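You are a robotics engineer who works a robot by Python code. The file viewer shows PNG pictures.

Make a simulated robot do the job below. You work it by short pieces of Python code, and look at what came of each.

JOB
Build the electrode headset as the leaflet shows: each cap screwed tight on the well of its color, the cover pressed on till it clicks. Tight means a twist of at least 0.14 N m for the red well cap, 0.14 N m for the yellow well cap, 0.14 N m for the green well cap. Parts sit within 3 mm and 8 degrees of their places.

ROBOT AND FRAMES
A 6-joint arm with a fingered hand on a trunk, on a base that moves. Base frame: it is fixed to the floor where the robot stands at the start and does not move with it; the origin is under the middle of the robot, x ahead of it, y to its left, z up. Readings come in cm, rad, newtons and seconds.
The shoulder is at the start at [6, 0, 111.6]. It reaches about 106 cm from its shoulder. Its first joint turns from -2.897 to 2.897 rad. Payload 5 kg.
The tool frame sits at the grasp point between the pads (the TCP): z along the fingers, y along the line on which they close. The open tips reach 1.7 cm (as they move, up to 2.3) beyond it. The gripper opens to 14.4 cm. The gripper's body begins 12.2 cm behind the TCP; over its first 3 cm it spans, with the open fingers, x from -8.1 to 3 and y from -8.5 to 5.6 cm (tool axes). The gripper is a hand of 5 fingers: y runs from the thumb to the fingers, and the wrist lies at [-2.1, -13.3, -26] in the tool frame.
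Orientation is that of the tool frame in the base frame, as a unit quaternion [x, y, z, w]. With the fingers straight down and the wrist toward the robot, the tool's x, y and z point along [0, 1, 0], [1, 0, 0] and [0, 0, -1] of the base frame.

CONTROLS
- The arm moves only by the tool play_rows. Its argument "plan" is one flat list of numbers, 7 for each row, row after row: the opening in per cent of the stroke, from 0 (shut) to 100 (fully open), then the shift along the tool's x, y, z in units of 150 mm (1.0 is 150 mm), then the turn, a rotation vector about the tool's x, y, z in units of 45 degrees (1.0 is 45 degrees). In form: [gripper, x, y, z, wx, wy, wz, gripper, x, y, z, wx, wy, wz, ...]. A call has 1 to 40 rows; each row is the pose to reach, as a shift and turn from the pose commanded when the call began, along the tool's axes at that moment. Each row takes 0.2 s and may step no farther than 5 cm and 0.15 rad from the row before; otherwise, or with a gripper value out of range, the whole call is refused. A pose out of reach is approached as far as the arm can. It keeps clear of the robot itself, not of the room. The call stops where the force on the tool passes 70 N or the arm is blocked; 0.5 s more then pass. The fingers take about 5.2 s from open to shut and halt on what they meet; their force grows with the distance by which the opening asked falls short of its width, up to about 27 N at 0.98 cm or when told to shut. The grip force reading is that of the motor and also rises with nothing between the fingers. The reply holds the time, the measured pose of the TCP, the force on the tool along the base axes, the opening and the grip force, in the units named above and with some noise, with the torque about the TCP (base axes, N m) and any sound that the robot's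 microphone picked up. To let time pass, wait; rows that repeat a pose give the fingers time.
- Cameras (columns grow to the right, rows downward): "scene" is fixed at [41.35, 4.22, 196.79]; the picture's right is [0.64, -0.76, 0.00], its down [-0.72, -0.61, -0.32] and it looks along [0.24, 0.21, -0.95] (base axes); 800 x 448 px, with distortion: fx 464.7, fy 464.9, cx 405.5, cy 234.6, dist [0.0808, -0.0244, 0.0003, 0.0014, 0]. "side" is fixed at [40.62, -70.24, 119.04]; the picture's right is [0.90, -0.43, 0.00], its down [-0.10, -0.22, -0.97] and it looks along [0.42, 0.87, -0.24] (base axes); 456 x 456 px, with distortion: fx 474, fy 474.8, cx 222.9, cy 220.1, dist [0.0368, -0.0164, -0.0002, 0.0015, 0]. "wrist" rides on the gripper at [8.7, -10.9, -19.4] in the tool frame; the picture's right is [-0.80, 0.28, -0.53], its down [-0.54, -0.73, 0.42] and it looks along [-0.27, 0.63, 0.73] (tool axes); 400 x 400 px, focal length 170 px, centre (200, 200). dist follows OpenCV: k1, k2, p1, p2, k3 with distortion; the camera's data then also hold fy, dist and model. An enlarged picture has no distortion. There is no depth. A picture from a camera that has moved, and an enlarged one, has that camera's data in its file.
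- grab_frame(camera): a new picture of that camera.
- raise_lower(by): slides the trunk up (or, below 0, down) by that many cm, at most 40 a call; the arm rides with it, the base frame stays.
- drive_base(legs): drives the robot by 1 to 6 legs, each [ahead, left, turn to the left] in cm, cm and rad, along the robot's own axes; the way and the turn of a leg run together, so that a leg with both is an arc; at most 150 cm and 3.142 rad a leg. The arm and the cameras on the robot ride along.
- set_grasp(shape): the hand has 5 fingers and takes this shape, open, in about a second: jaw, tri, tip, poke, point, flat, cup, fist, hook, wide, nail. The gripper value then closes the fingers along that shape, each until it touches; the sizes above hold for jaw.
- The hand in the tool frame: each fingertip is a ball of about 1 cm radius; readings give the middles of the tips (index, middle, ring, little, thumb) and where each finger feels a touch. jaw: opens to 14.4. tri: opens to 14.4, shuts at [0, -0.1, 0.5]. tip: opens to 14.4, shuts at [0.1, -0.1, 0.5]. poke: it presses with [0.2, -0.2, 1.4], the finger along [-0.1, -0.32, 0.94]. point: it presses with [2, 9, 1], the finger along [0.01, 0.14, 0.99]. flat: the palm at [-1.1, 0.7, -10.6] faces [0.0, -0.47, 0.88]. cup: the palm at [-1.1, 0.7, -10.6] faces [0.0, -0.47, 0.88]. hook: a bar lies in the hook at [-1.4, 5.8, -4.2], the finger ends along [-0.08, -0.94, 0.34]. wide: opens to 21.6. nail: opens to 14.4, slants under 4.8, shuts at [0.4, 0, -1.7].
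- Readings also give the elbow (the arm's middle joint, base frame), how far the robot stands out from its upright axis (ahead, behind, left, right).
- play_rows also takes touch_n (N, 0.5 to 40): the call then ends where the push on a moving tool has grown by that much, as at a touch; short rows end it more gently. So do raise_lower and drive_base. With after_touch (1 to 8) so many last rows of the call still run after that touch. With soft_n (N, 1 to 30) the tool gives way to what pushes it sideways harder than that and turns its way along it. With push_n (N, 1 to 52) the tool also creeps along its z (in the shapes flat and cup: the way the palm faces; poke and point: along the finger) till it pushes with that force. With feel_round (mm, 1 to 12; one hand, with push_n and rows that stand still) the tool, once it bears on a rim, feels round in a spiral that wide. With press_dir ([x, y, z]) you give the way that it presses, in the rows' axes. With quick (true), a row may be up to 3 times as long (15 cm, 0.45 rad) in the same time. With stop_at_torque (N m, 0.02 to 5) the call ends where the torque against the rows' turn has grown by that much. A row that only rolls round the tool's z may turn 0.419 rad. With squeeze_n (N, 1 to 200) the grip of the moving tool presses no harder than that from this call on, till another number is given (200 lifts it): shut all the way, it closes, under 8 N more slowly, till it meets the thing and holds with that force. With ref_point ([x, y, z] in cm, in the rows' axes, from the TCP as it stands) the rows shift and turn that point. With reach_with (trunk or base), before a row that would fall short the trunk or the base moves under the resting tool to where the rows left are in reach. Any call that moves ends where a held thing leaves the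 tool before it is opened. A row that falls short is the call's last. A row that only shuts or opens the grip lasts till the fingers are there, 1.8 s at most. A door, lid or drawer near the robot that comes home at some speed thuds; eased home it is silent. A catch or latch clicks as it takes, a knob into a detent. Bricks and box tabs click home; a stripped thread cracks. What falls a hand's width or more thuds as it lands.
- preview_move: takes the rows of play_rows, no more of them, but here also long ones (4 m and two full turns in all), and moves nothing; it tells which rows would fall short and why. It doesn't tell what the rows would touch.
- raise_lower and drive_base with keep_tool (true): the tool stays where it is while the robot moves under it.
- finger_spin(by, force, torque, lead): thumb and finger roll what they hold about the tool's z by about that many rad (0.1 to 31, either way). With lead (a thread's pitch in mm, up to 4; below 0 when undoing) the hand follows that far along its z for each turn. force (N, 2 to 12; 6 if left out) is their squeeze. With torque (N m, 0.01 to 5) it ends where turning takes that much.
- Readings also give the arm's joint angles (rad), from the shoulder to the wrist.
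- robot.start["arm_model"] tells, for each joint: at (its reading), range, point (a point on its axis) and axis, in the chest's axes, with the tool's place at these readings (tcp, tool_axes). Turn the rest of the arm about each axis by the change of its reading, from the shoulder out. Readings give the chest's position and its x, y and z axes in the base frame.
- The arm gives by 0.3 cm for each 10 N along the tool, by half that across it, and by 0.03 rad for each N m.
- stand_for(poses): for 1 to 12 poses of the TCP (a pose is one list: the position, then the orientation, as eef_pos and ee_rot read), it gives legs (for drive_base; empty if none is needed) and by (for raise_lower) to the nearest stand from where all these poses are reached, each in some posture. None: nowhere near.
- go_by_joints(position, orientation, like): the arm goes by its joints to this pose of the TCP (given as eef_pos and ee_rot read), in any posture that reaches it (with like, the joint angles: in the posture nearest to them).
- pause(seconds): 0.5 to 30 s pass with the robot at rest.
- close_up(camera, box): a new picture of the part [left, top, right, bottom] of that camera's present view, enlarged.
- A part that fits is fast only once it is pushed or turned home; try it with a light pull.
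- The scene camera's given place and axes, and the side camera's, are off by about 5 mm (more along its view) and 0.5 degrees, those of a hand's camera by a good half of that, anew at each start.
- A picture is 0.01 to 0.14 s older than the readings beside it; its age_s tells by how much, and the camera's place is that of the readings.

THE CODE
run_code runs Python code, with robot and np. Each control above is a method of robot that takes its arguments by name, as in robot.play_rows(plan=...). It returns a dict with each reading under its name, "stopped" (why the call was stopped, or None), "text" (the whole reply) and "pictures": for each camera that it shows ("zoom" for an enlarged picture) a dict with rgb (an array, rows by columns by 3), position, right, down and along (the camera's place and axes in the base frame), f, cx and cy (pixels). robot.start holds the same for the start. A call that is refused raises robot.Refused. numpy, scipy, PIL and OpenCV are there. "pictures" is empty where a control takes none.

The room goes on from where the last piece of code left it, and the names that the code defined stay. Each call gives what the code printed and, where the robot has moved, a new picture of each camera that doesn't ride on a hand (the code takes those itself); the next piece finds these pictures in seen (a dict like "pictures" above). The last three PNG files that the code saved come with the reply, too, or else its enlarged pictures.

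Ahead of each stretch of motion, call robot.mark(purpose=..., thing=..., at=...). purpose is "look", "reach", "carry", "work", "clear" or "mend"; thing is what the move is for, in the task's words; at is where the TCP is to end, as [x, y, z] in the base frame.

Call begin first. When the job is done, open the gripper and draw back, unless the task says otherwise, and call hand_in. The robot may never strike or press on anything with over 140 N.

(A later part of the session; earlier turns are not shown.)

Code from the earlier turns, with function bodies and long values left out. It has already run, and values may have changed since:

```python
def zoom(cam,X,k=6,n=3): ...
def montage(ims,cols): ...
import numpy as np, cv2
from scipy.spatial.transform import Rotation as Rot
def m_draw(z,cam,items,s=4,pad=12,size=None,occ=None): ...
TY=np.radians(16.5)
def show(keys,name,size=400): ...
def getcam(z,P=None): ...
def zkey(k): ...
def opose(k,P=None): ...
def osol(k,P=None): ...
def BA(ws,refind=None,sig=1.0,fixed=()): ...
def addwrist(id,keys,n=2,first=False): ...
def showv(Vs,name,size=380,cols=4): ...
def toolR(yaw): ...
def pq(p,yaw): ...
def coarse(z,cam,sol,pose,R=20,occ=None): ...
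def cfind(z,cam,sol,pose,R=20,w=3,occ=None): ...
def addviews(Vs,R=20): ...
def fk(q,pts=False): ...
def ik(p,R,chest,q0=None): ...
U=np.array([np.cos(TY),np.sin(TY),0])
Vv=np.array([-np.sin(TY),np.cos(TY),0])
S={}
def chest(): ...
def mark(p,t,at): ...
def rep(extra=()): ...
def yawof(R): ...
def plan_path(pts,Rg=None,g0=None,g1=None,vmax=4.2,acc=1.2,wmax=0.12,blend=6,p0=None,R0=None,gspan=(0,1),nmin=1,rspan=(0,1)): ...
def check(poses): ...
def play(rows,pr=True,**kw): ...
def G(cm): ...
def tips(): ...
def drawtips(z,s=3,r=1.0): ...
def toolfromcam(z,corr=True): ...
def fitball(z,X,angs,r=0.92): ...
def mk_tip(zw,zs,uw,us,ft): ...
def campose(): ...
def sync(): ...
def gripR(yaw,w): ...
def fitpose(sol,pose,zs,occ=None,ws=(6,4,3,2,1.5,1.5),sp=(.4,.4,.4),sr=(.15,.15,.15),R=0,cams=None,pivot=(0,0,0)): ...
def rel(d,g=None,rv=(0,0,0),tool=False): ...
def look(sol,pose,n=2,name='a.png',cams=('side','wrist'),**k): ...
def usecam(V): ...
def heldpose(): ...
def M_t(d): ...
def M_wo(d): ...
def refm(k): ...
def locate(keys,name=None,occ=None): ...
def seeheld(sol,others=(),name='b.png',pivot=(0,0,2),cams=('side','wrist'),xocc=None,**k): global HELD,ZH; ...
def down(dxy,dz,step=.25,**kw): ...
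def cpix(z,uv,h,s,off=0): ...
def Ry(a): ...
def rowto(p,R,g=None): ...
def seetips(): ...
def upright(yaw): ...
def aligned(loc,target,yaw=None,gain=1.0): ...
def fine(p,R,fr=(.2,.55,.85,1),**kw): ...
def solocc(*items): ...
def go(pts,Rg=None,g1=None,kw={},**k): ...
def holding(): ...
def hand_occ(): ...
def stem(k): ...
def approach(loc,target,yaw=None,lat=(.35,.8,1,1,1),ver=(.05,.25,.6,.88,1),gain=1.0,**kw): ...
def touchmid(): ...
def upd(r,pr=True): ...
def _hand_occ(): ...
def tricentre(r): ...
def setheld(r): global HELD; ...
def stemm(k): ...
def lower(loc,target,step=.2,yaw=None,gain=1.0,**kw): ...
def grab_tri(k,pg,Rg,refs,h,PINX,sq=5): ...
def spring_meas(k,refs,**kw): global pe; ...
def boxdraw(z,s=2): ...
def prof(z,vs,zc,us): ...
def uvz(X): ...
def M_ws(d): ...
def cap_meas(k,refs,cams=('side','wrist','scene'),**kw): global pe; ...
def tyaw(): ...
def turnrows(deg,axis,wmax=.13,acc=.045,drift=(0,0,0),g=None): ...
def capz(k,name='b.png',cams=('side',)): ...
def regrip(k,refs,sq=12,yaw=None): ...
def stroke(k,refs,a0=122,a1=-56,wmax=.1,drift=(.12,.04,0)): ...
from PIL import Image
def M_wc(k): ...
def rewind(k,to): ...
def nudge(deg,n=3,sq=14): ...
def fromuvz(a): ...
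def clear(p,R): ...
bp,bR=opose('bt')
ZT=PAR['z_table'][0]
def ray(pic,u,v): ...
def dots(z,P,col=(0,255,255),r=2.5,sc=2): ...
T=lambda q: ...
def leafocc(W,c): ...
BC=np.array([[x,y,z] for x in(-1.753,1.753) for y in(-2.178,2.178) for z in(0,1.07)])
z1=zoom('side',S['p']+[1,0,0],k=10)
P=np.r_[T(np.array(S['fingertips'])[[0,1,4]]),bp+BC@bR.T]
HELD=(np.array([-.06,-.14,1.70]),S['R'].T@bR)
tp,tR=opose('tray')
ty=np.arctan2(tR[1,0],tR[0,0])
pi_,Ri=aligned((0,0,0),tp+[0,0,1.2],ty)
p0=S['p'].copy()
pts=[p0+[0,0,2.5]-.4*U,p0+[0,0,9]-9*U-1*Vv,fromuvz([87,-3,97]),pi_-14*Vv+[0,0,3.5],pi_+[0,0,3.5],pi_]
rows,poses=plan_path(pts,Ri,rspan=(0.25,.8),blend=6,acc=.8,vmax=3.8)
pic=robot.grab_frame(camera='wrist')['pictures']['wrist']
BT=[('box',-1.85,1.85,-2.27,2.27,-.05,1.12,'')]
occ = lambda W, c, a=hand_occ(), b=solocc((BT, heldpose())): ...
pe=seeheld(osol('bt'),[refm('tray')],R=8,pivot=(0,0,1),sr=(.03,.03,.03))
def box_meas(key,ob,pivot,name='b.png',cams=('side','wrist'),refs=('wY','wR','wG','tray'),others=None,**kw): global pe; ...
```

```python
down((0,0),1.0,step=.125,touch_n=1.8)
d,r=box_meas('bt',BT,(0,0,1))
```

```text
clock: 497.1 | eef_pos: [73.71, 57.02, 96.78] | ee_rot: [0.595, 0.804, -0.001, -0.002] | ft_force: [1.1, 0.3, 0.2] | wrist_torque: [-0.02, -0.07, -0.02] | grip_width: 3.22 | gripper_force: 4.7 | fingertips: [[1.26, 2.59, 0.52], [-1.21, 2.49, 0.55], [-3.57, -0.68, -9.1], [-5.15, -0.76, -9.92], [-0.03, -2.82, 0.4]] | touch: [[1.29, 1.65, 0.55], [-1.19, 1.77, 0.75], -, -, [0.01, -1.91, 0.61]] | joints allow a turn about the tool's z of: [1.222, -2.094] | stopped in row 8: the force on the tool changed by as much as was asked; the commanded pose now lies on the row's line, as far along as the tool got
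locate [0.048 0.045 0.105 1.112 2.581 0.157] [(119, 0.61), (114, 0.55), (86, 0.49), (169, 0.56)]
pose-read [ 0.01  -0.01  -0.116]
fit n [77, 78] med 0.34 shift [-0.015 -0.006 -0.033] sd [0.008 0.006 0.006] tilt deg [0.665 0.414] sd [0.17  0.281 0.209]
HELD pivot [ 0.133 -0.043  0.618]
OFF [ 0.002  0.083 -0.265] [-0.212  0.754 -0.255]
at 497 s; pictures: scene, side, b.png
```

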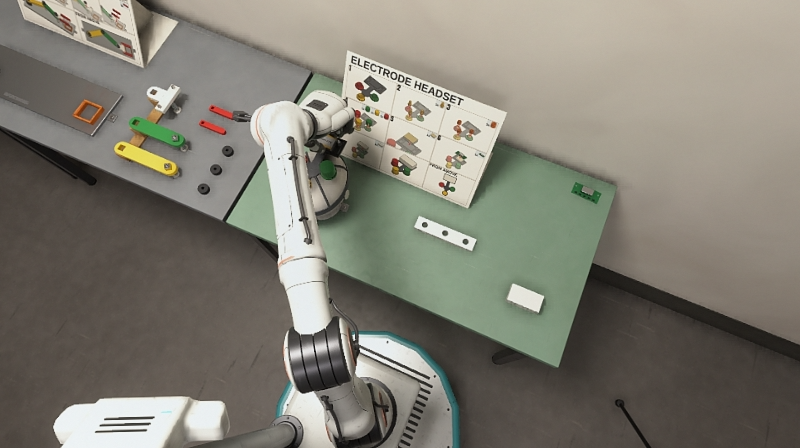

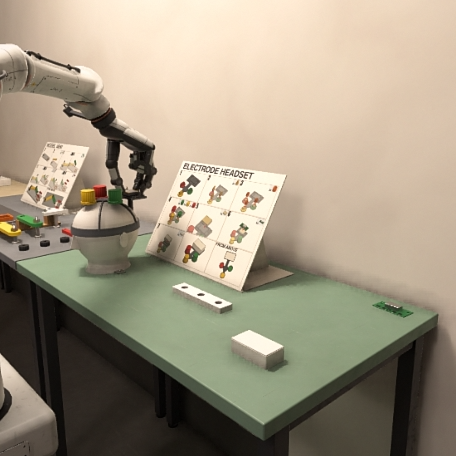

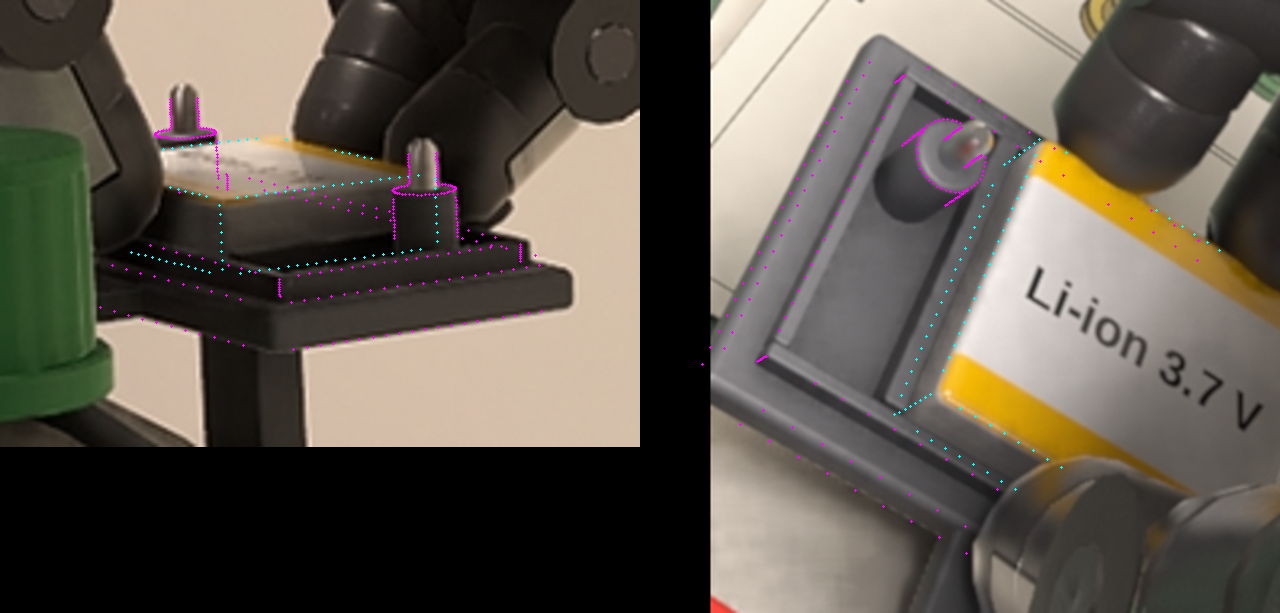

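```python
mark('clear','battery',S['p']+[0,0,7])
play([rel([0,0,0],G(4.3))])
occ=hand_occ();locate(['wY','wR','wG','tray'],occ=(lambda W,c,a=hand_occ(),b=solocc((BT,pe)):a(W,c)|b(W,c)))
zs=[zoom('side',tp+[0,0,.5]),zoom('wrist',tp+[0,0,.5])];zs[1]['id']=S['id']
BTT=[('box',-1.753,1.753,-2.178,2.178,0,1.071,'T')]
pbt=fitpose(BTT,pe,zs,occ,ws=(3,2,1.5),sr=(.02,.02,.02),pivot=(0,0,1));print(tR.T@(pbt[0]-tp),np.degrees(Rot.from_matrix(tR.T@pbt[1]).as_rotvec()))
montage([m_draw(z,getcam(z),[(BTT,pbt)],size=700,pad=80,occ=occ) for z in zs],2).save('b.png')
dp,dR=opose('bd')
z1=zoom('scene',dp,k=14);z2=zoom('side',dp,k=9)
Pb=dp+np.array([[-1.83,y,.17] for y in(-1,0,1)]+[[-1.4,y,.17] for y in(-1,0,1)]+[[-.53,0,1.02],[1.244,0,1.02]])@dR.T
montage([dots(z1,Pb,sc=1.5),dots(z2,Pb,sc=1.5)],2).save('a.png');print(uvz(dp),np.degrees(np.arctan2(dR[1,0],dR[0,0])-TY))
```

```text
clock: 498.6 | eef_pos: [73.7, 57.02, 96.76] | ee_rot: [0.595, 0.804, -0.001, -0.003] | ft_force: [0.2, -0.5, 0.4] | mean force: [0.44, 0.08, 0.44] | wrist_torque: [0.02, -0.03, 0.0] | grip_width: 4.14 | gripper_force: 0.1 | fingertips: [[1.34, 3.14, 0.65], [-1.21, 3.14, 0.58], [-3.59, -0.81, -8.27], [-5.14, -0.97, -9.07], [-0.08, -3.19, 0.47]] | joints allow a turn about the tool's z of: [1.222, -2.094]
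locate [0.064 0.049 0.112 0.965 1.421 0.127] [(119, 0.57), (113, 0.5), (81, 0.62), (172, 0.48)]
pose-read [ 0.003 -0.002 -0.125]
fit n [60, 56] med 0.08 shift [-0.009  0.004 -0.012] sd [0.008 0.008 0.006] tilt deg [0.233 0.301] sd [0.164 0.213 0.266]
[ 0.002  0.089 -0.278] [-0.223  0.308 -0.15 ]
[[110.043 -32.775  75.991]] -4.886499461696466
at 499 s; pictures: scene, side, b.png
```

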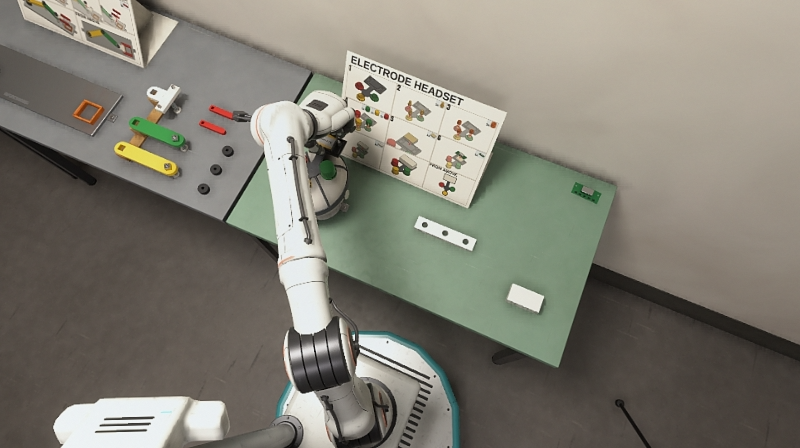

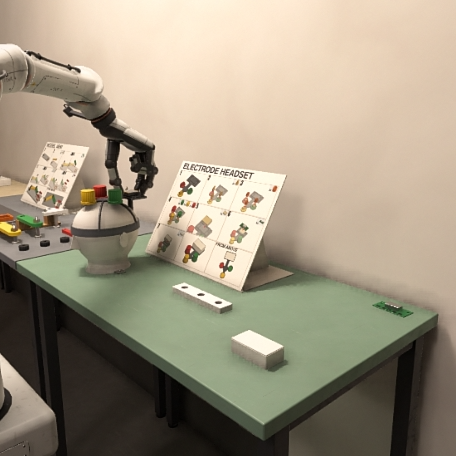

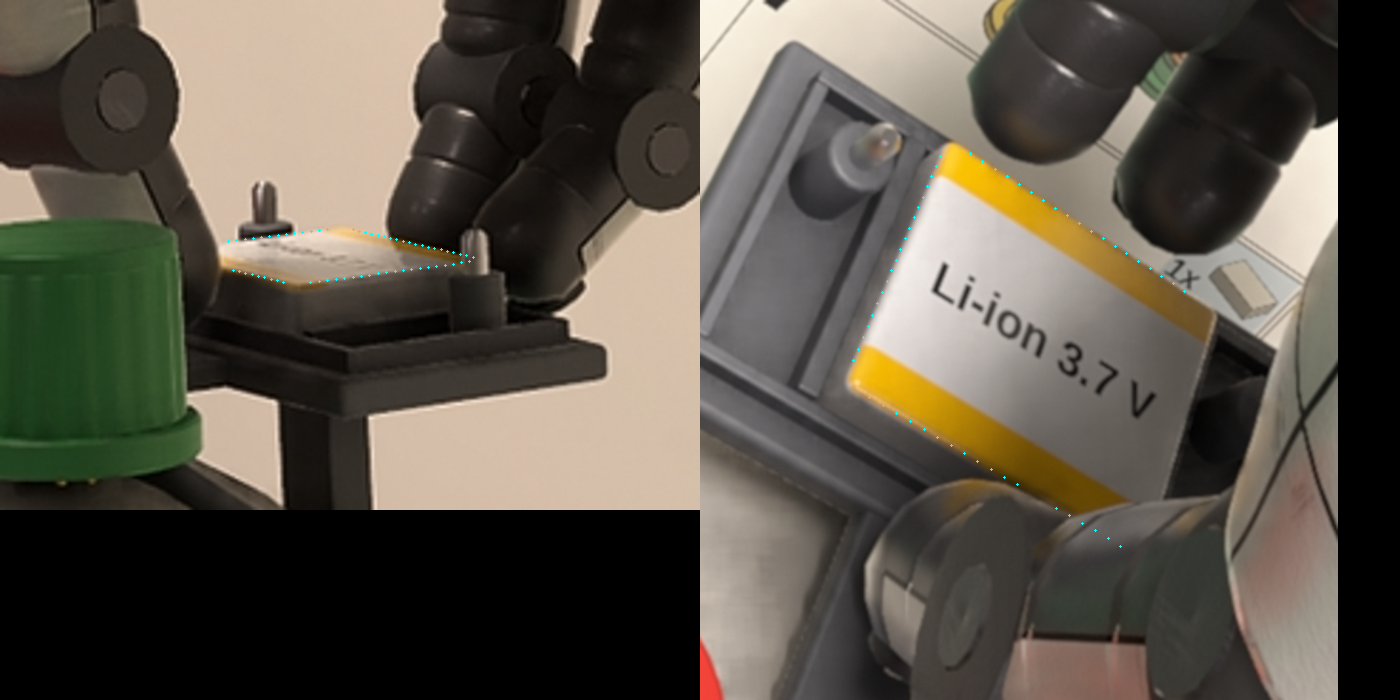

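```python
dots(z1,Pb,sc=1.5).save('a.png');dots(z2,Pb,sc=2).save('c.png')
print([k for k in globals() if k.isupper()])
```

```text
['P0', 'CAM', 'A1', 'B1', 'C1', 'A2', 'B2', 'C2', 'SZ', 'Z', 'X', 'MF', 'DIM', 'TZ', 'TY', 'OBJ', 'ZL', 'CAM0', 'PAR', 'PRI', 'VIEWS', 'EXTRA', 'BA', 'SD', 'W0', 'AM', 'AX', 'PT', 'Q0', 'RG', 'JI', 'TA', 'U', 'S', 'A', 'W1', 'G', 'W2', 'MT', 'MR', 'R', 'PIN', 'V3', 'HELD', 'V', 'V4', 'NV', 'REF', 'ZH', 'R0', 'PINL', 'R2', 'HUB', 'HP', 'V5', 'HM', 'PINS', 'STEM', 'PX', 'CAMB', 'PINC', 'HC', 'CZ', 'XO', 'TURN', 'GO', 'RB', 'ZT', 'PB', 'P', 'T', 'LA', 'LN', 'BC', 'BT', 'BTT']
at 499 s; pictures: a.png, c.png
```

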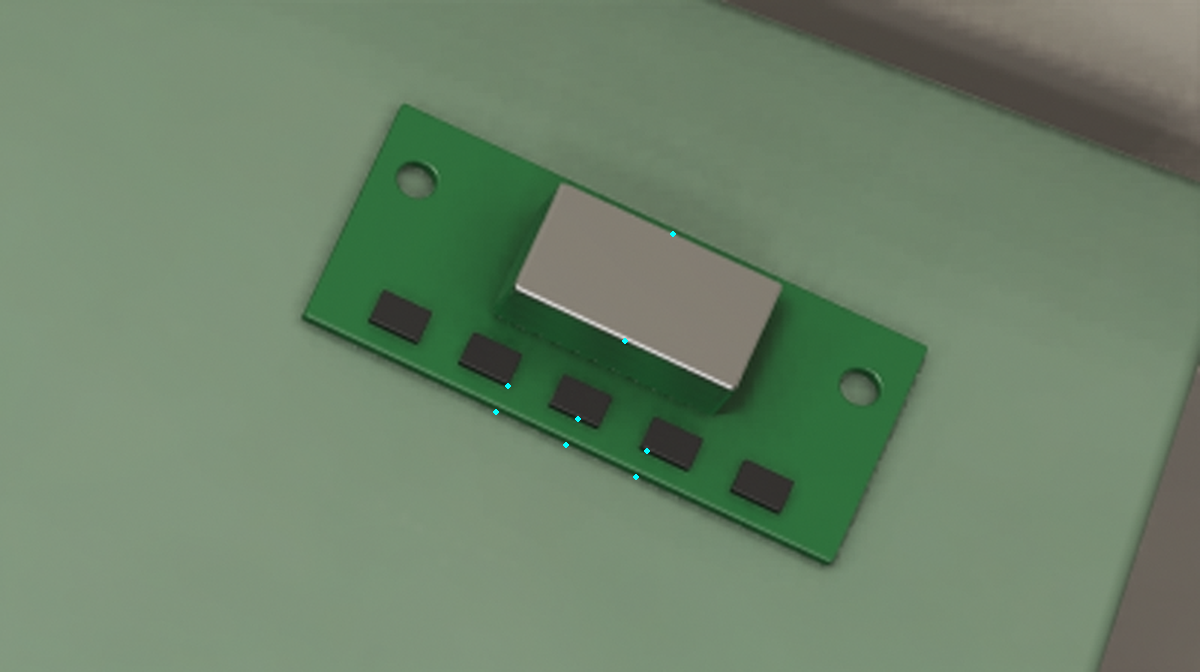

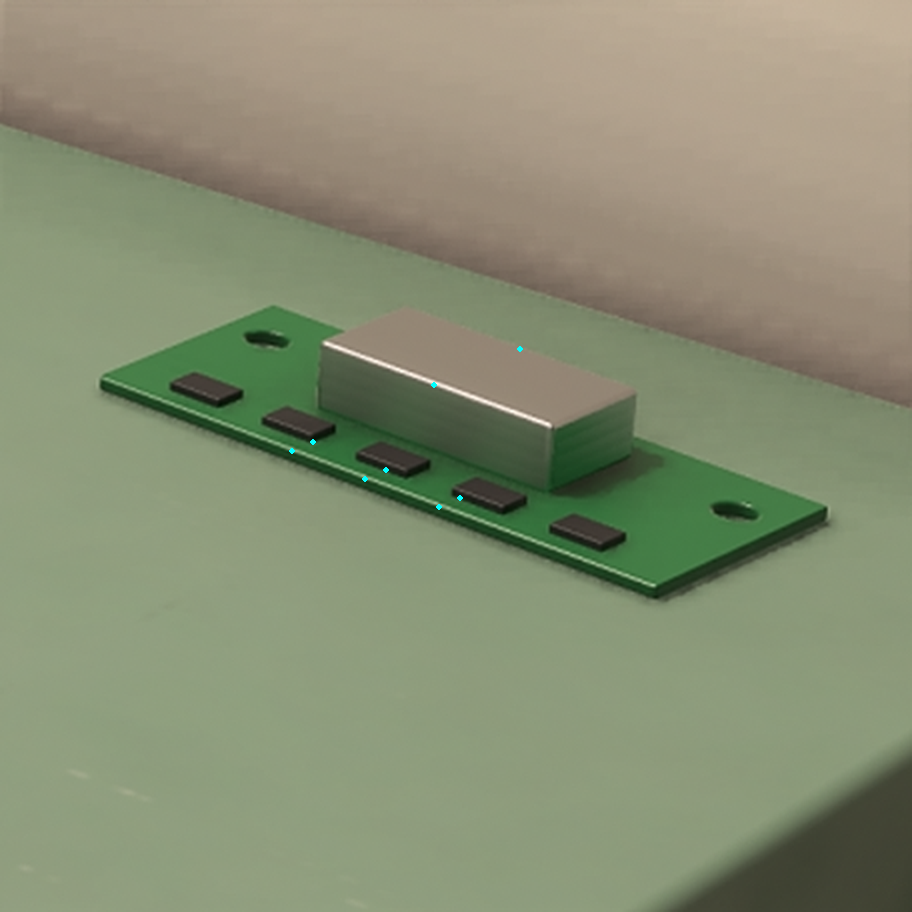

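```python
dy_=np.arctan2(dR[1,0],dR[0,0]);Rg=toolR(dy_)
OP=7.0;fy=OP/2+1.0
PD=np.array([0.03,fy-2.33,1.72]);pg=dp-Rg@PD
ph=pg+[0,0,2.6]-1.6*U
p0=S['p'].copy()
pts=[p0+[0,0,6.5],fromuvz([86,12,103]),fromuvz([88,-12,97]),ph+[0,0,4]-4*U+1.5*Vv,ph]
rows,poses=plan_path(pts,Rg,g1=G(OP),gspan=(.2,.7),rspan=(0.1,.8),blend=7)
print([clear(p,R)[0] for p,R in poses]);assert min(clear(p,R)[0] for p,R in poses)>3.5
for p,R in poses[:5]: print(uvz(p))
mark('reach','board',pg)
go(pts,Rg,G(OP),gspan=(.2,.7),rspan=(0.1,.8),blend=7)
locate(['bd'],'a.png')
print(S['R'].T@(dp-S['p']),PD)
z1=zoom('side',S['p']+[2,0,2],k=6)
K=[[-2.6,y,-4.6] for y in (7,8,9)]
dots(z1,np.r_[T(K),T(np.array(S['fingertips'])[[0,1,4]])]).save('b.png')
pic=robot.grab_frame(camera='wrist')['pictures']['wrist'];Image.fromarray(pic['rgb']).resize((800,800),Image.LANCZOS).save('c.png')
```

```text
[np.float64(10.95), np.float64(11.96), np.float64(13.33), np.float64(13.91), np.float64(14.08), np.float64(14.22), np.float64(14.26), np.float64(14.04), np.float64(13.53), np.float64(12.78), np.float64(11.99), np.float64(11.26), np.float64(11.39), np.float64(12.07), np.float64(12.45), np.float64(13.62), np.float64(15.78), np.float64(18.04), np.float64(20.24), np.float64(19.54), np.float64(18.91), np.float64(18.36), np.float64(18.19)]
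[[86.862 33.737 97.474]]
[[86.862 33.737 99.512]]
[[ 86.804  32.268 102.17 ]]
[[ 86.643  28.202 103.056]]
[[ 86.476  24.01  103.074]]
rows 23 err 0.0 qmin [-0.645 -0.11   0.951 -0.764  0.89  -0.851] qmax [0.516 0.808 1.73  0.115 1.297 0.456] step 0.13
clock: 504.4 | eef_pos: [111.32, -1.04, 80.71] | ee_rot: [0.63, 0.777, 0.001, 0.0] | ft_force: [0.2, -0.2, 0.4] | wrist_torque: [-0.01, 0.02, 0.01] | grip_width: 6.76 | gripper_force: 0.1 | fingertips: [[1.27, 4.4, 0.67], [-1.23, 4.35, 0.5], [-3.5, -1.06, -7.78], [-5.13, -1.25, -8.74], [-0.12, -4.48, 0.41]] | joints allow a turn about the tool's z of: [1.396, -0.349]
locate [-0.031  0.072  0.04  -1.331 -0.36  -0.418] [(273, 0.46)]
pose-read [-0.056 -0.126 -0.147]
[0.247 3.686 4.571] [0.03 2.17 1.72]
at 504 s; pictures: scene, side, a.png, b.png, c.png
```

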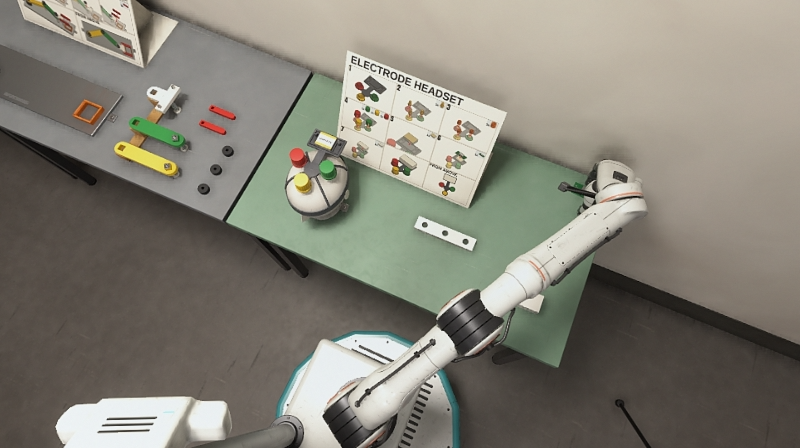

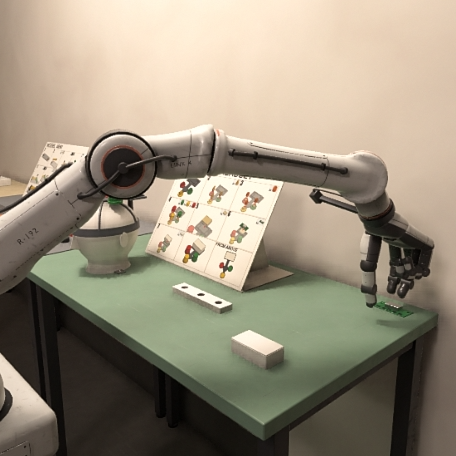

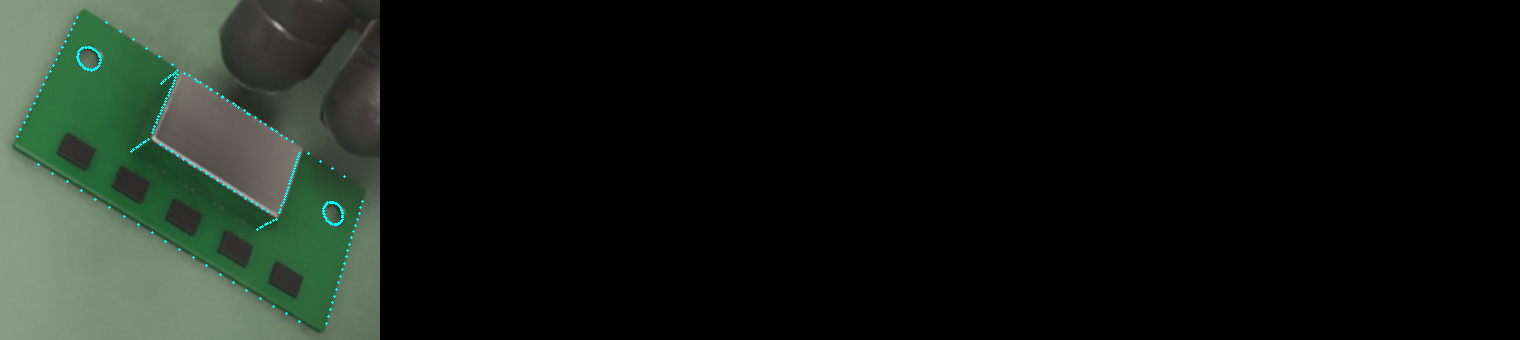

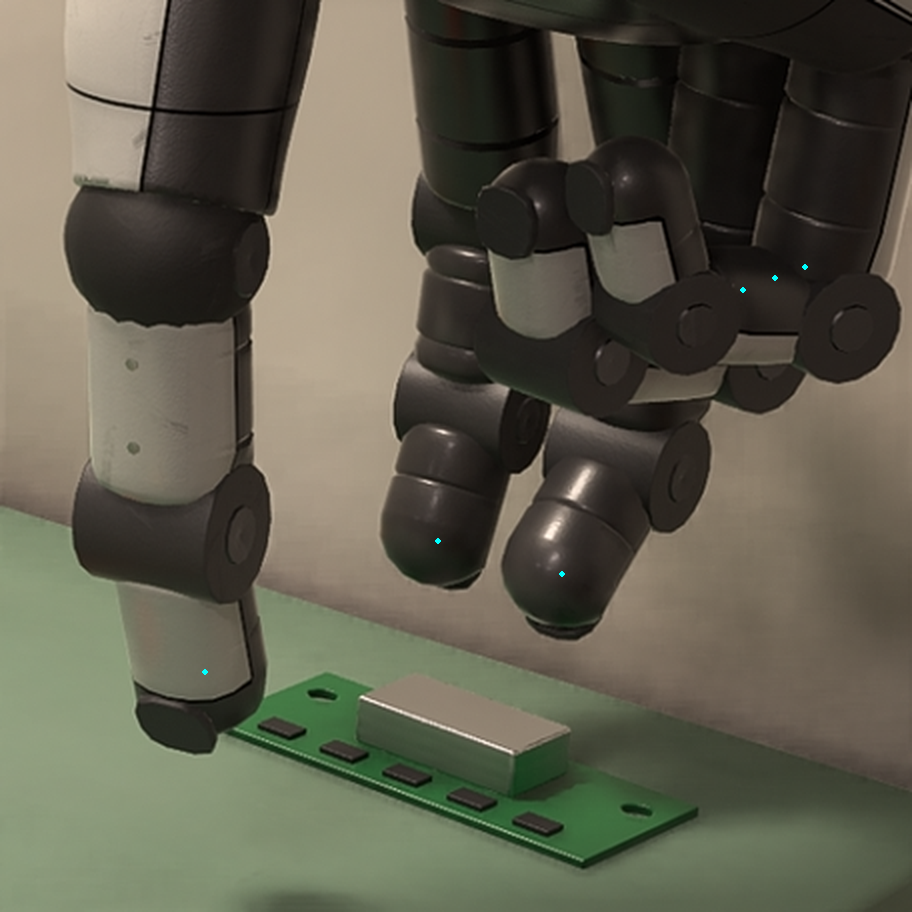

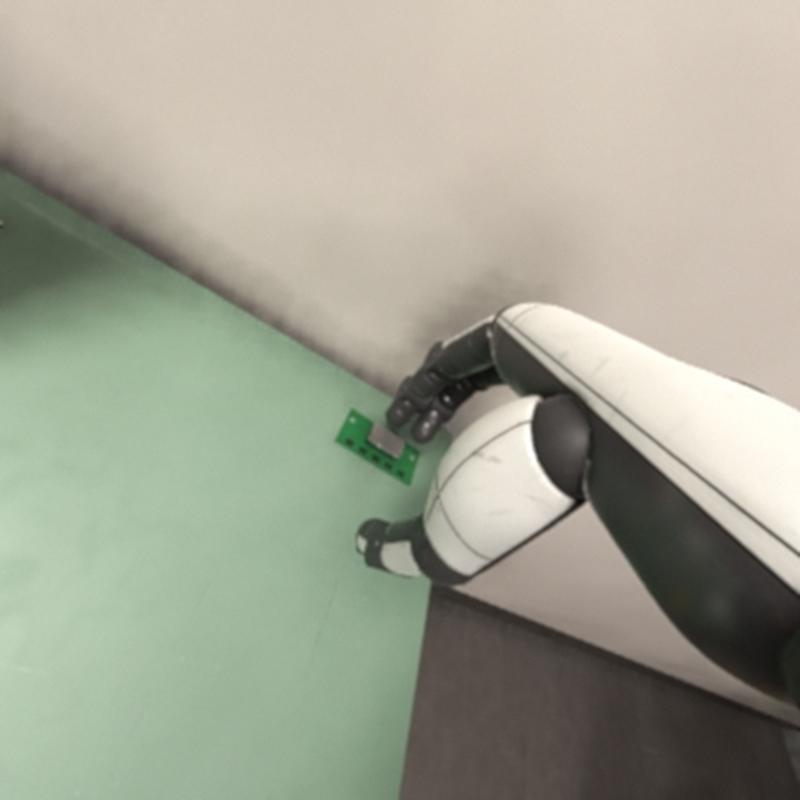

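```python
PD=np.array([0.03,2.05,1.85]);pg=dp-Rg@PD
go([pg+[0,0,1.7],pg+[0,0,.95]],Rg,kw=dict(touch_n=2.5),vmax=.45,acc=.25,blend=1.)
locate(['bd'],'a.png')
e=S['R'].T@(dp-S['p']);print(e,PD,np.degrees(Rot.from_matrix(Rg.T@S['R']).as_rotvec()))
z1=zoom('side',dp+[-1,0,1],k=9)
dots(z1,T(np.array(S['fingertips'])[[0,1,4]])).save('b.png')
```

```text
rows 8 err 0.0 qmin [ 0.498  0.809  0.872  0.079  0.95  -0.842] qmax [ 0.51   0.87   0.943  0.095  0.964 -0.822] step 0.02
clock: 506.4 | eef_pos: [112.86, -0.46, 79.44] | ee_rot: [0.631, 0.776, 0.003, 0.001] | ft_force: [-3.7, -2.5, 1.1] | wrist_torque: [0.04, -0.22, -0.11] | grip_width: 6.8 | gripper_force: 0.0 | fingertips: [[1.27, 4.4, 0.67], [-1.29, 4.35, 0.48], [-3.5, -1.06, -7.78], [-5.13, -1.25, -8.74], [-0.14, -4.63, 0.41]] | touch: [-, [-1.18, 8.73, -4.96], -, -, -] | joints allow a turn about the tool's z of: [1.222, -0.349] | stopped in row 8: the force on the tool changed by as much as was asked; the commanded pose now lies on the row's line, as far along as the tool got
locate [-0.015  0.193 -0.015 -3.183 -0.081 -0.343] [(220, 0.43)]
pose-read [-0.116 -0.024  0.059]
[-0.112  2.081  3.517] [0.03 2.05 1.85] [-0.237 -0.027 -0.065]
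at 506 s; pictures: scene, side, a.png, b.png
```

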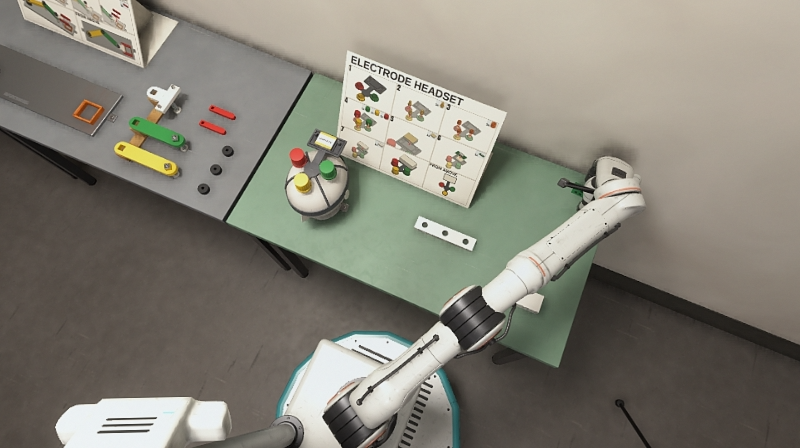

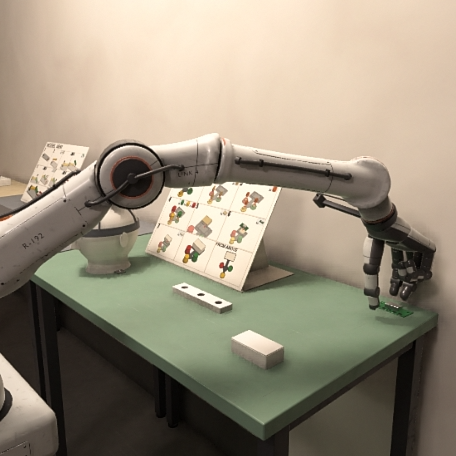

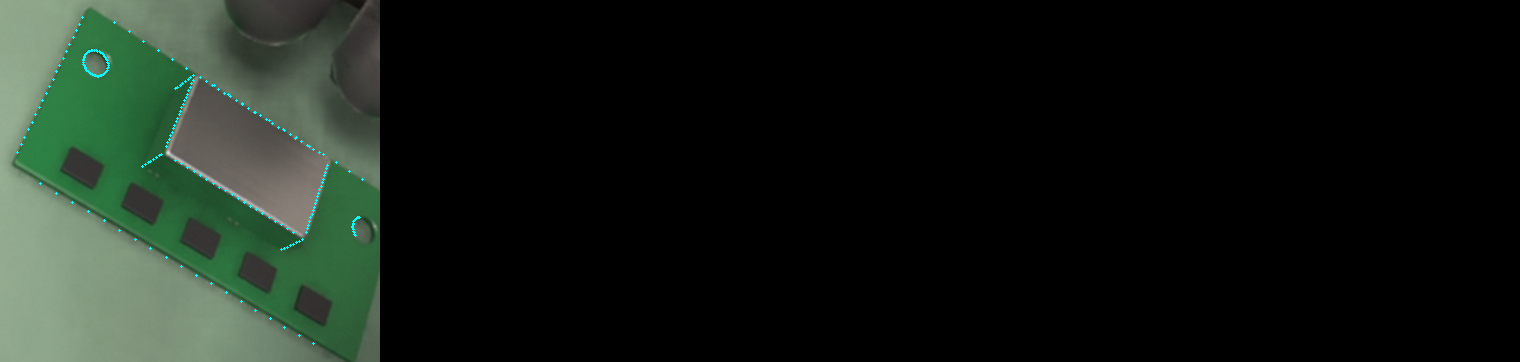

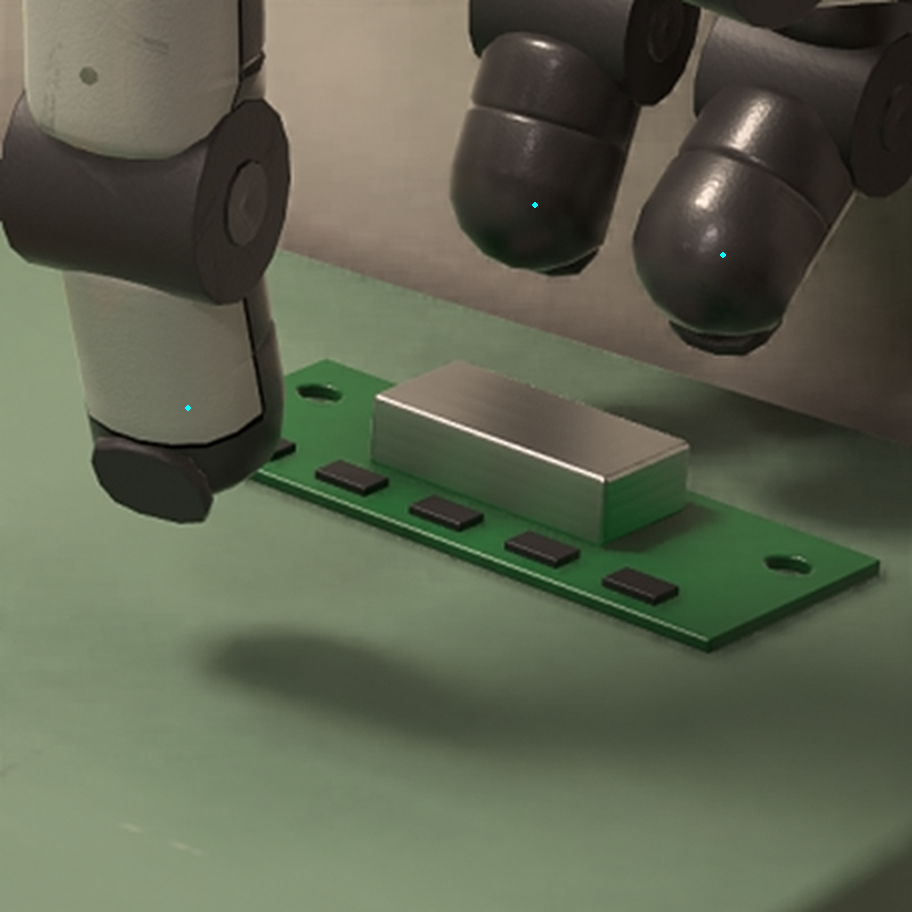

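```python
rows=[rel(dd,g,tool=True) for dd,g in (([-.04,-.35,.05],G(7.0)),([-.08,-.65,.25],G(7.0)),([-.1,-.8,.5],G(8.3)),([-.1,-.8,.7],G(8.3)),([-.1,-.8,.8],G(8.3)))]
play(rows)
locate(['bd'],'a.png')
e=S['R'].T@(dp-S['p']);print(e,np.array(S['fingertips'])[:2,1]-e[1],np.degrees(Rot.from_matrix(Rg.T@S['R']).as_rotvec()))
z1=zoom('side',dp+[-1,0,1],k=9)
dots(z1,T(np.array(S['fingertips'])[[0,1,4]])).save('b.png')
```

```text
clock: 507.9 | eef_pos: [112.15, -0.68, 78.83] | ee_rot: [0.631, 0.776, -0.001, 0.0] | ft_force: [-0.6, 0.3, -0.4] | wrist_torque: [0.01, -0.02, 0.02] | grip_width: 8.21 | gripper_force: 0.1 | fingertips: [[1.31, 5.11, 0.66], [-1.22, 5.23, 0.45], [-3.5, -1.06, -7.78], [-5.13, -1.25, -8.74], [0.02, -5.3, 0.3]] | joints allow a turn about the tool's z of: [1.396, -0.349]
locate [ 0.026  0.121  0.065 -1.764  0.316  0.407] [(190, 0.41)]
pose-read [-0.01  -0.133 -0.315]
[0.096 2.765 2.511] [2.345 2.465] [ 0.265 -0.196 -0.037]
at 508 s; pictures: scene, side, a.png, b.png
```

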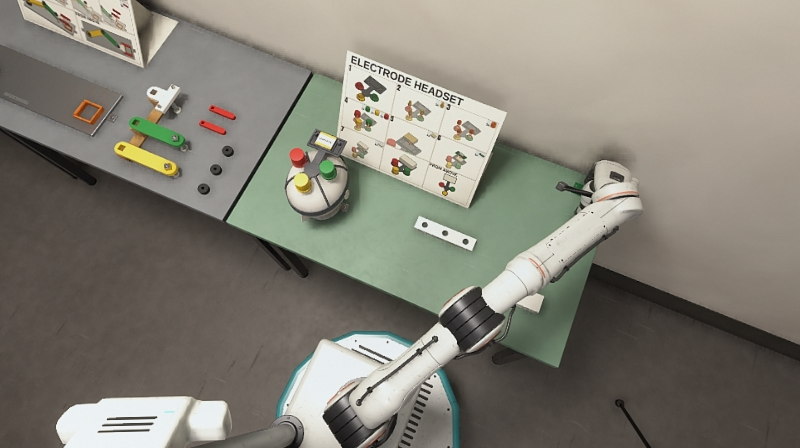

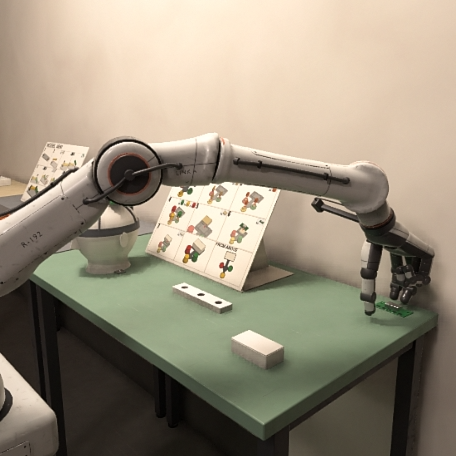

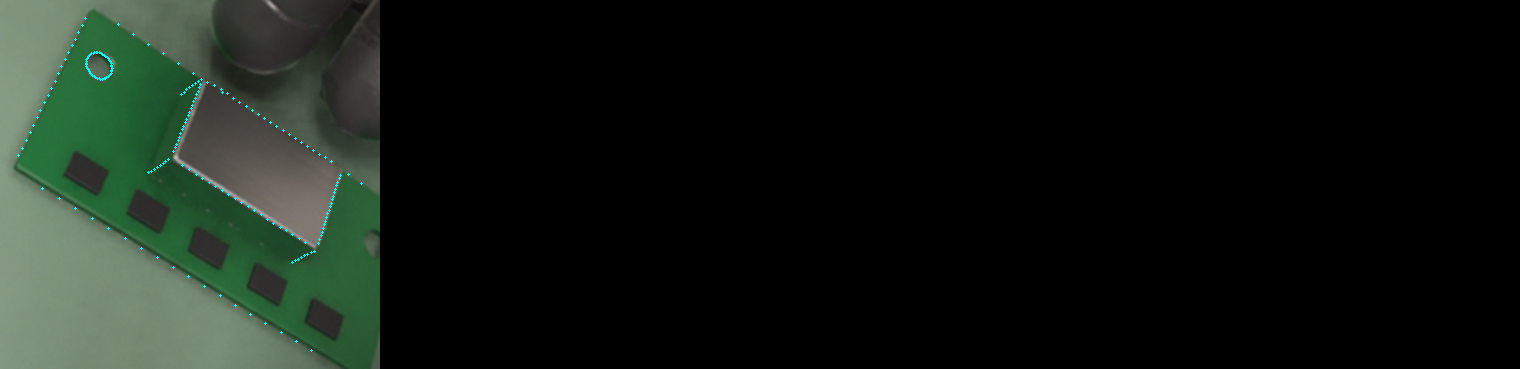

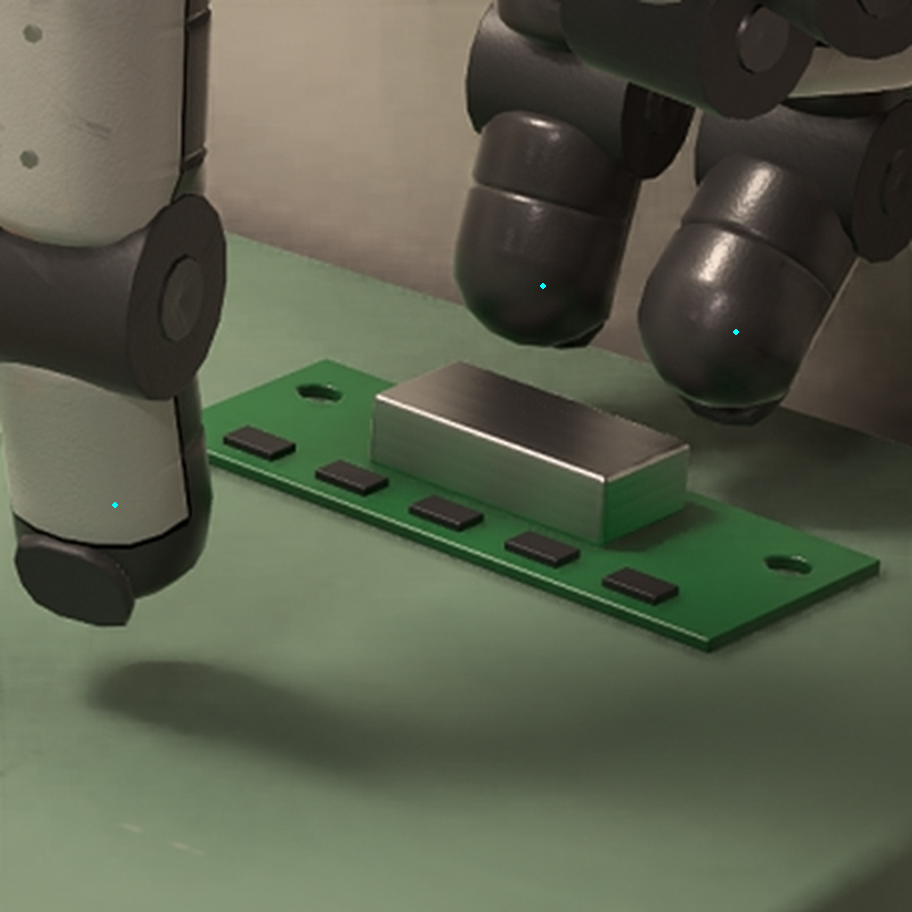

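```python
play([rel([.03*a,-.13*min(1,2*a),.6*a],tool=True) for a in (.25,.55,.8,1)],touch_n=2)
assert not S['stopped']
play([rel([0,0,0],G(2.9))]*2,squeeze_n=5)
sync()
f=np.array(S['fingertips']);ye=f[:2,1].mean()-2.06
pb0=(T([.05,ye,0]),dR.copy());pb0[0][2]=ZT
zs=[zoom('side',pb0[0]+[0,0,.5],k=9),zoom('wrist',pb0[0]+[0,0,.5])]
occ=hand_occ();pb=fitpose(osol('bd'),pb0,zs,occ,R=8,sp=(.4,.4,.03),sr=(.005,.005,.05));print(S['R'].T@(pb[0]-S['p']),np.degrees(Rot.from_matrix(dR.T@pb[1]).as_rotvec()))
dots(zs[0],T(f[[0,1,4]])).save('b.png');dots(zs[1],T(f[[0,1,4]])).save('c.png')
```

```text
clock: 509.2 | eef_pos: [112.04, -0.78, 78.04] | ee_rot: [0.631, 0.776, -0.001, 0.0] | ft_force: [0.9, 0.2, 0.4] | wrist_torque: [-0.02, 0.0, -0.02] | grip_width: 8.21 | gripper_force: 0.1 | fingertips: [[1.31, 5.11, 0.66], [-1.22, 5.23, 0.45], [-3.5, -1.06, -7.78], [-5.13, -1.25, -8.74], [0.02, -5.3, 0.3]] | joints allow a turn about the tool's z of: [1.396, -0.349]
clock: 511.0 | eef_pos: [112.04, -0.76, 78.01] | ee_rot: [0.631, 0.776, -0.001, 0.0] | ft_force: [-0.5, 0.4, 0.2] | mean force: [-0.06, -0.06, -0.1] | wrist_torque: [-0.02, 0.0, 0.03] | grip_width: 3.04 | gripper_force: 0.0 | fingertips: [[1.15, 2.4, 0.5], [-1.2, 2.37, 0.53], [-3.55, -1.03, -7.91], [-5.13, -1.25, -8.74], [0.01, -2.44, 0.4]] | joints allow a turn about the tool's z of: [1.396, -0.349]
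cam-read [-0.059  0.086  0.075] [ 0.653 -0.86   0.088]
fit n [158, 183] med 0.42 shift [-0.021 -0.148 -0.056] sd [0.005 0.004 0.004] tilt deg [-0.03 -0.02] sd [0.084 0.107 0.119]
[-0.087  0.278  2.123] [ 0.014 -0.033 -0.722]
at 511 s; pictures: scene, side, b.png, c.png
```

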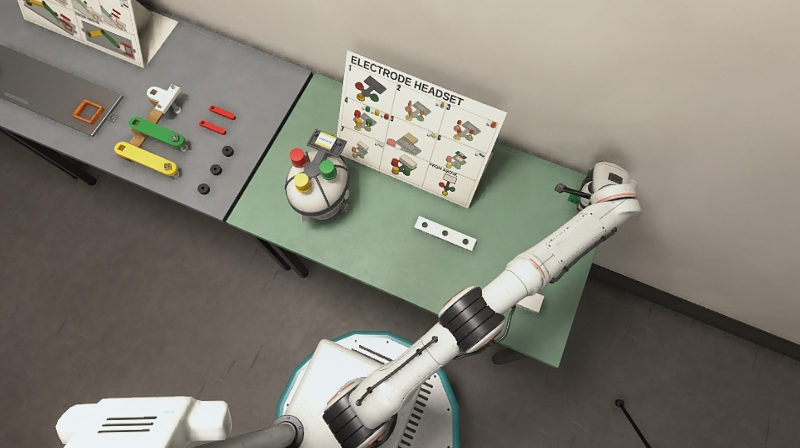

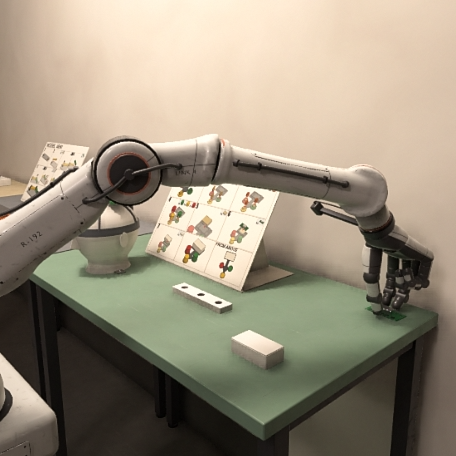

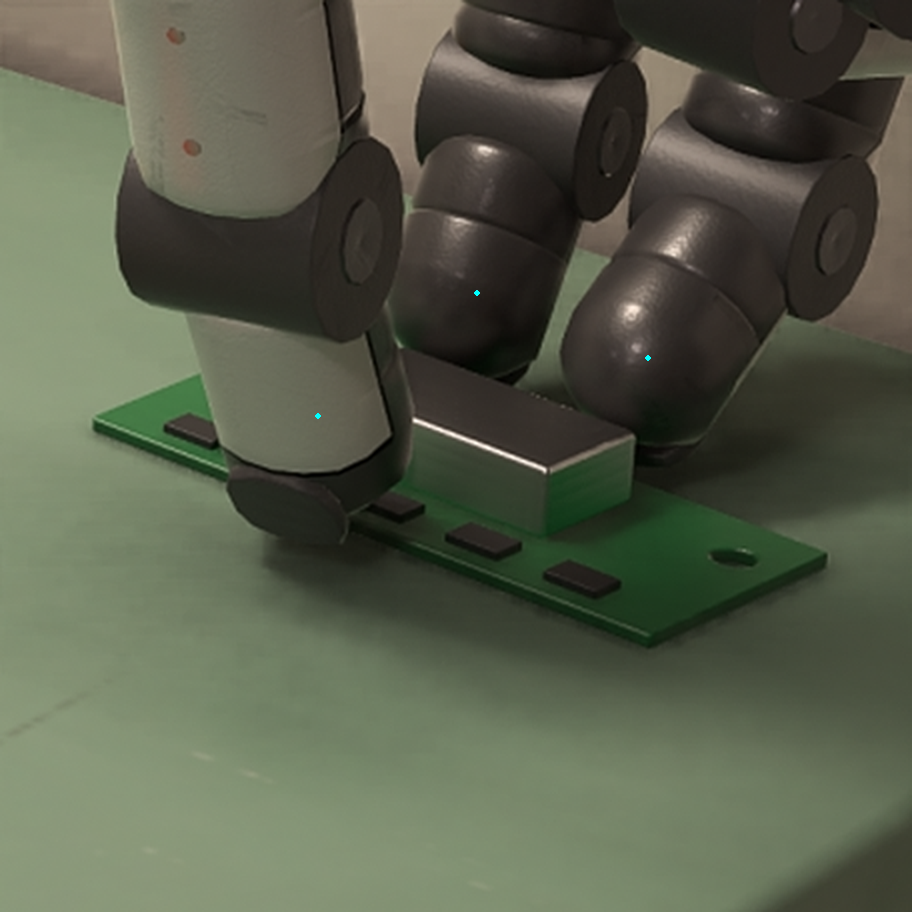

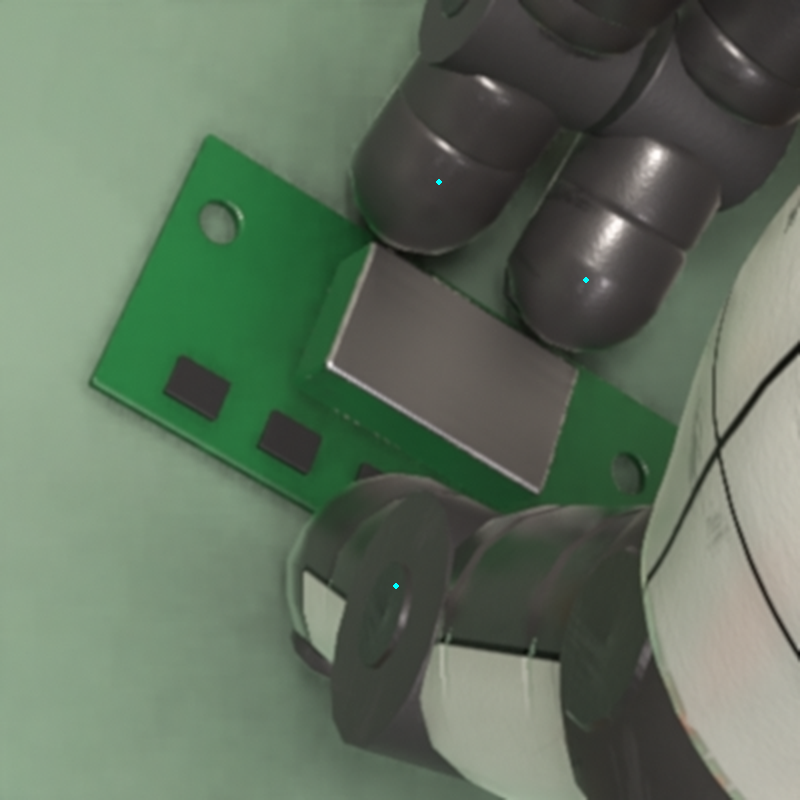

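```python
play([rel([-.07*min(1,i/2),.15*min(1,i/2),z],tool=True) for i,z in enumerate((.12,.24,.34,.44,.54,.64,.72),1)],touch_n=1.8)
sync();print(S['p'][2]-ZT)
assert S['stopped']
play([rel([0,0,0],0)],squeeze_n=4.5);sync()
f=np.array(S['fingertips']);ye=f[:2,1].mean()-2.08
pb0=(T([0,ye,0]),pb[1].copy());pb0[0][2]=ZT
zs=[zoom('side',pb0[0]+[0,0,.5],k=9),zoom('wrist',pb0[0]+[0,0,.5])]
occ=hand_occ();pb=fitpose(osol('bd'),pb0,zs,occ,R=8,sp=(.4,.4,.1),sr=(.03,.03,.05));print(S['R'].T@(pb[0]-S['p']),np.degrees(Rot.from_matrix(dR.T@pb[1]).as_rotvec()))
dots(zs[0],T(f[[0,1,4]])).save('b.png');dots(zs[1],T(f[[0,1,4]])).save('c.png')
```

```text
clock: 512.6 | eef_pos: [112.13, -0.78, 77.83] | ee_rot: [0.631, 0.776, -0.001, 0.0] | ft_force: [0.4, 0.1, 1.5] | wrist_torque: [-0.01, 0.07, -0.03] | grip_width: 2.89 | gripper_force: 0.0 | fingertips: [[1.15, 2.4, 0.5], [-1.2, 2.37, 0.53], [-3.55, -1.03, -7.91], [-5.13, -1.25, -8.74], [0.01, -2.44, 0.4]] | touch: [-, -, -, -, [0.48, -3.01, 1.82]] | joints allow a turn about the tool's z of: [1.396, -0.349] | stopped in row 5: the force on the tool changed by as much as was asked; the commanded pose now lies on the row's line, as far along as the tool got
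cam-read [-0.059  0.23  -0.067] [ 0.399 -1.46  -0.244]
1.7952808189523495
clock: 514.1 | eef_pos: [112.12, -0.77, 77.84] | ee_rot: [0.631, 0.776, -0.001, 0.0] | ft_force: [-0.2, 0.4, 2.0] | mean force: [-0.78, -0.1, 2.36] | wrist_torque: [-0.01, 0.01, 0.01] | grip_width: 1.49 | gripper_force: 4.5 | fingertips: [[1.23, 1.72, 0.65], [-1.29, 1.77, 0.55], [-3.49, -0.93, -8.58], [-5.09, -0.98, -9.38], [0.03, -2.07, 0.41]] | touch: [[1.24, 0.77, 0.73], [-0.87, 1.37, 1.55], -, -, [-0.44, -1.83, 1.49]] | joints allow a turn about the tool's z of: [1.396, -0.349]
cam-read [-0.061  0.224 -0.07 ] [ 0.11  -1.944 -0.451]
fit n [149, 130] med 0.37 shift [ 0.104  0.033 -0.144] sd [0.005 0.005 0.004] tilt deg [ 0.521 -0.082] sd [0.076 0.124 0.118]
[ 0.017 -0.223  1.948] [0.19  0.492 0.984]
at 514 s; pictures: scene, side, b.png, c.png
```

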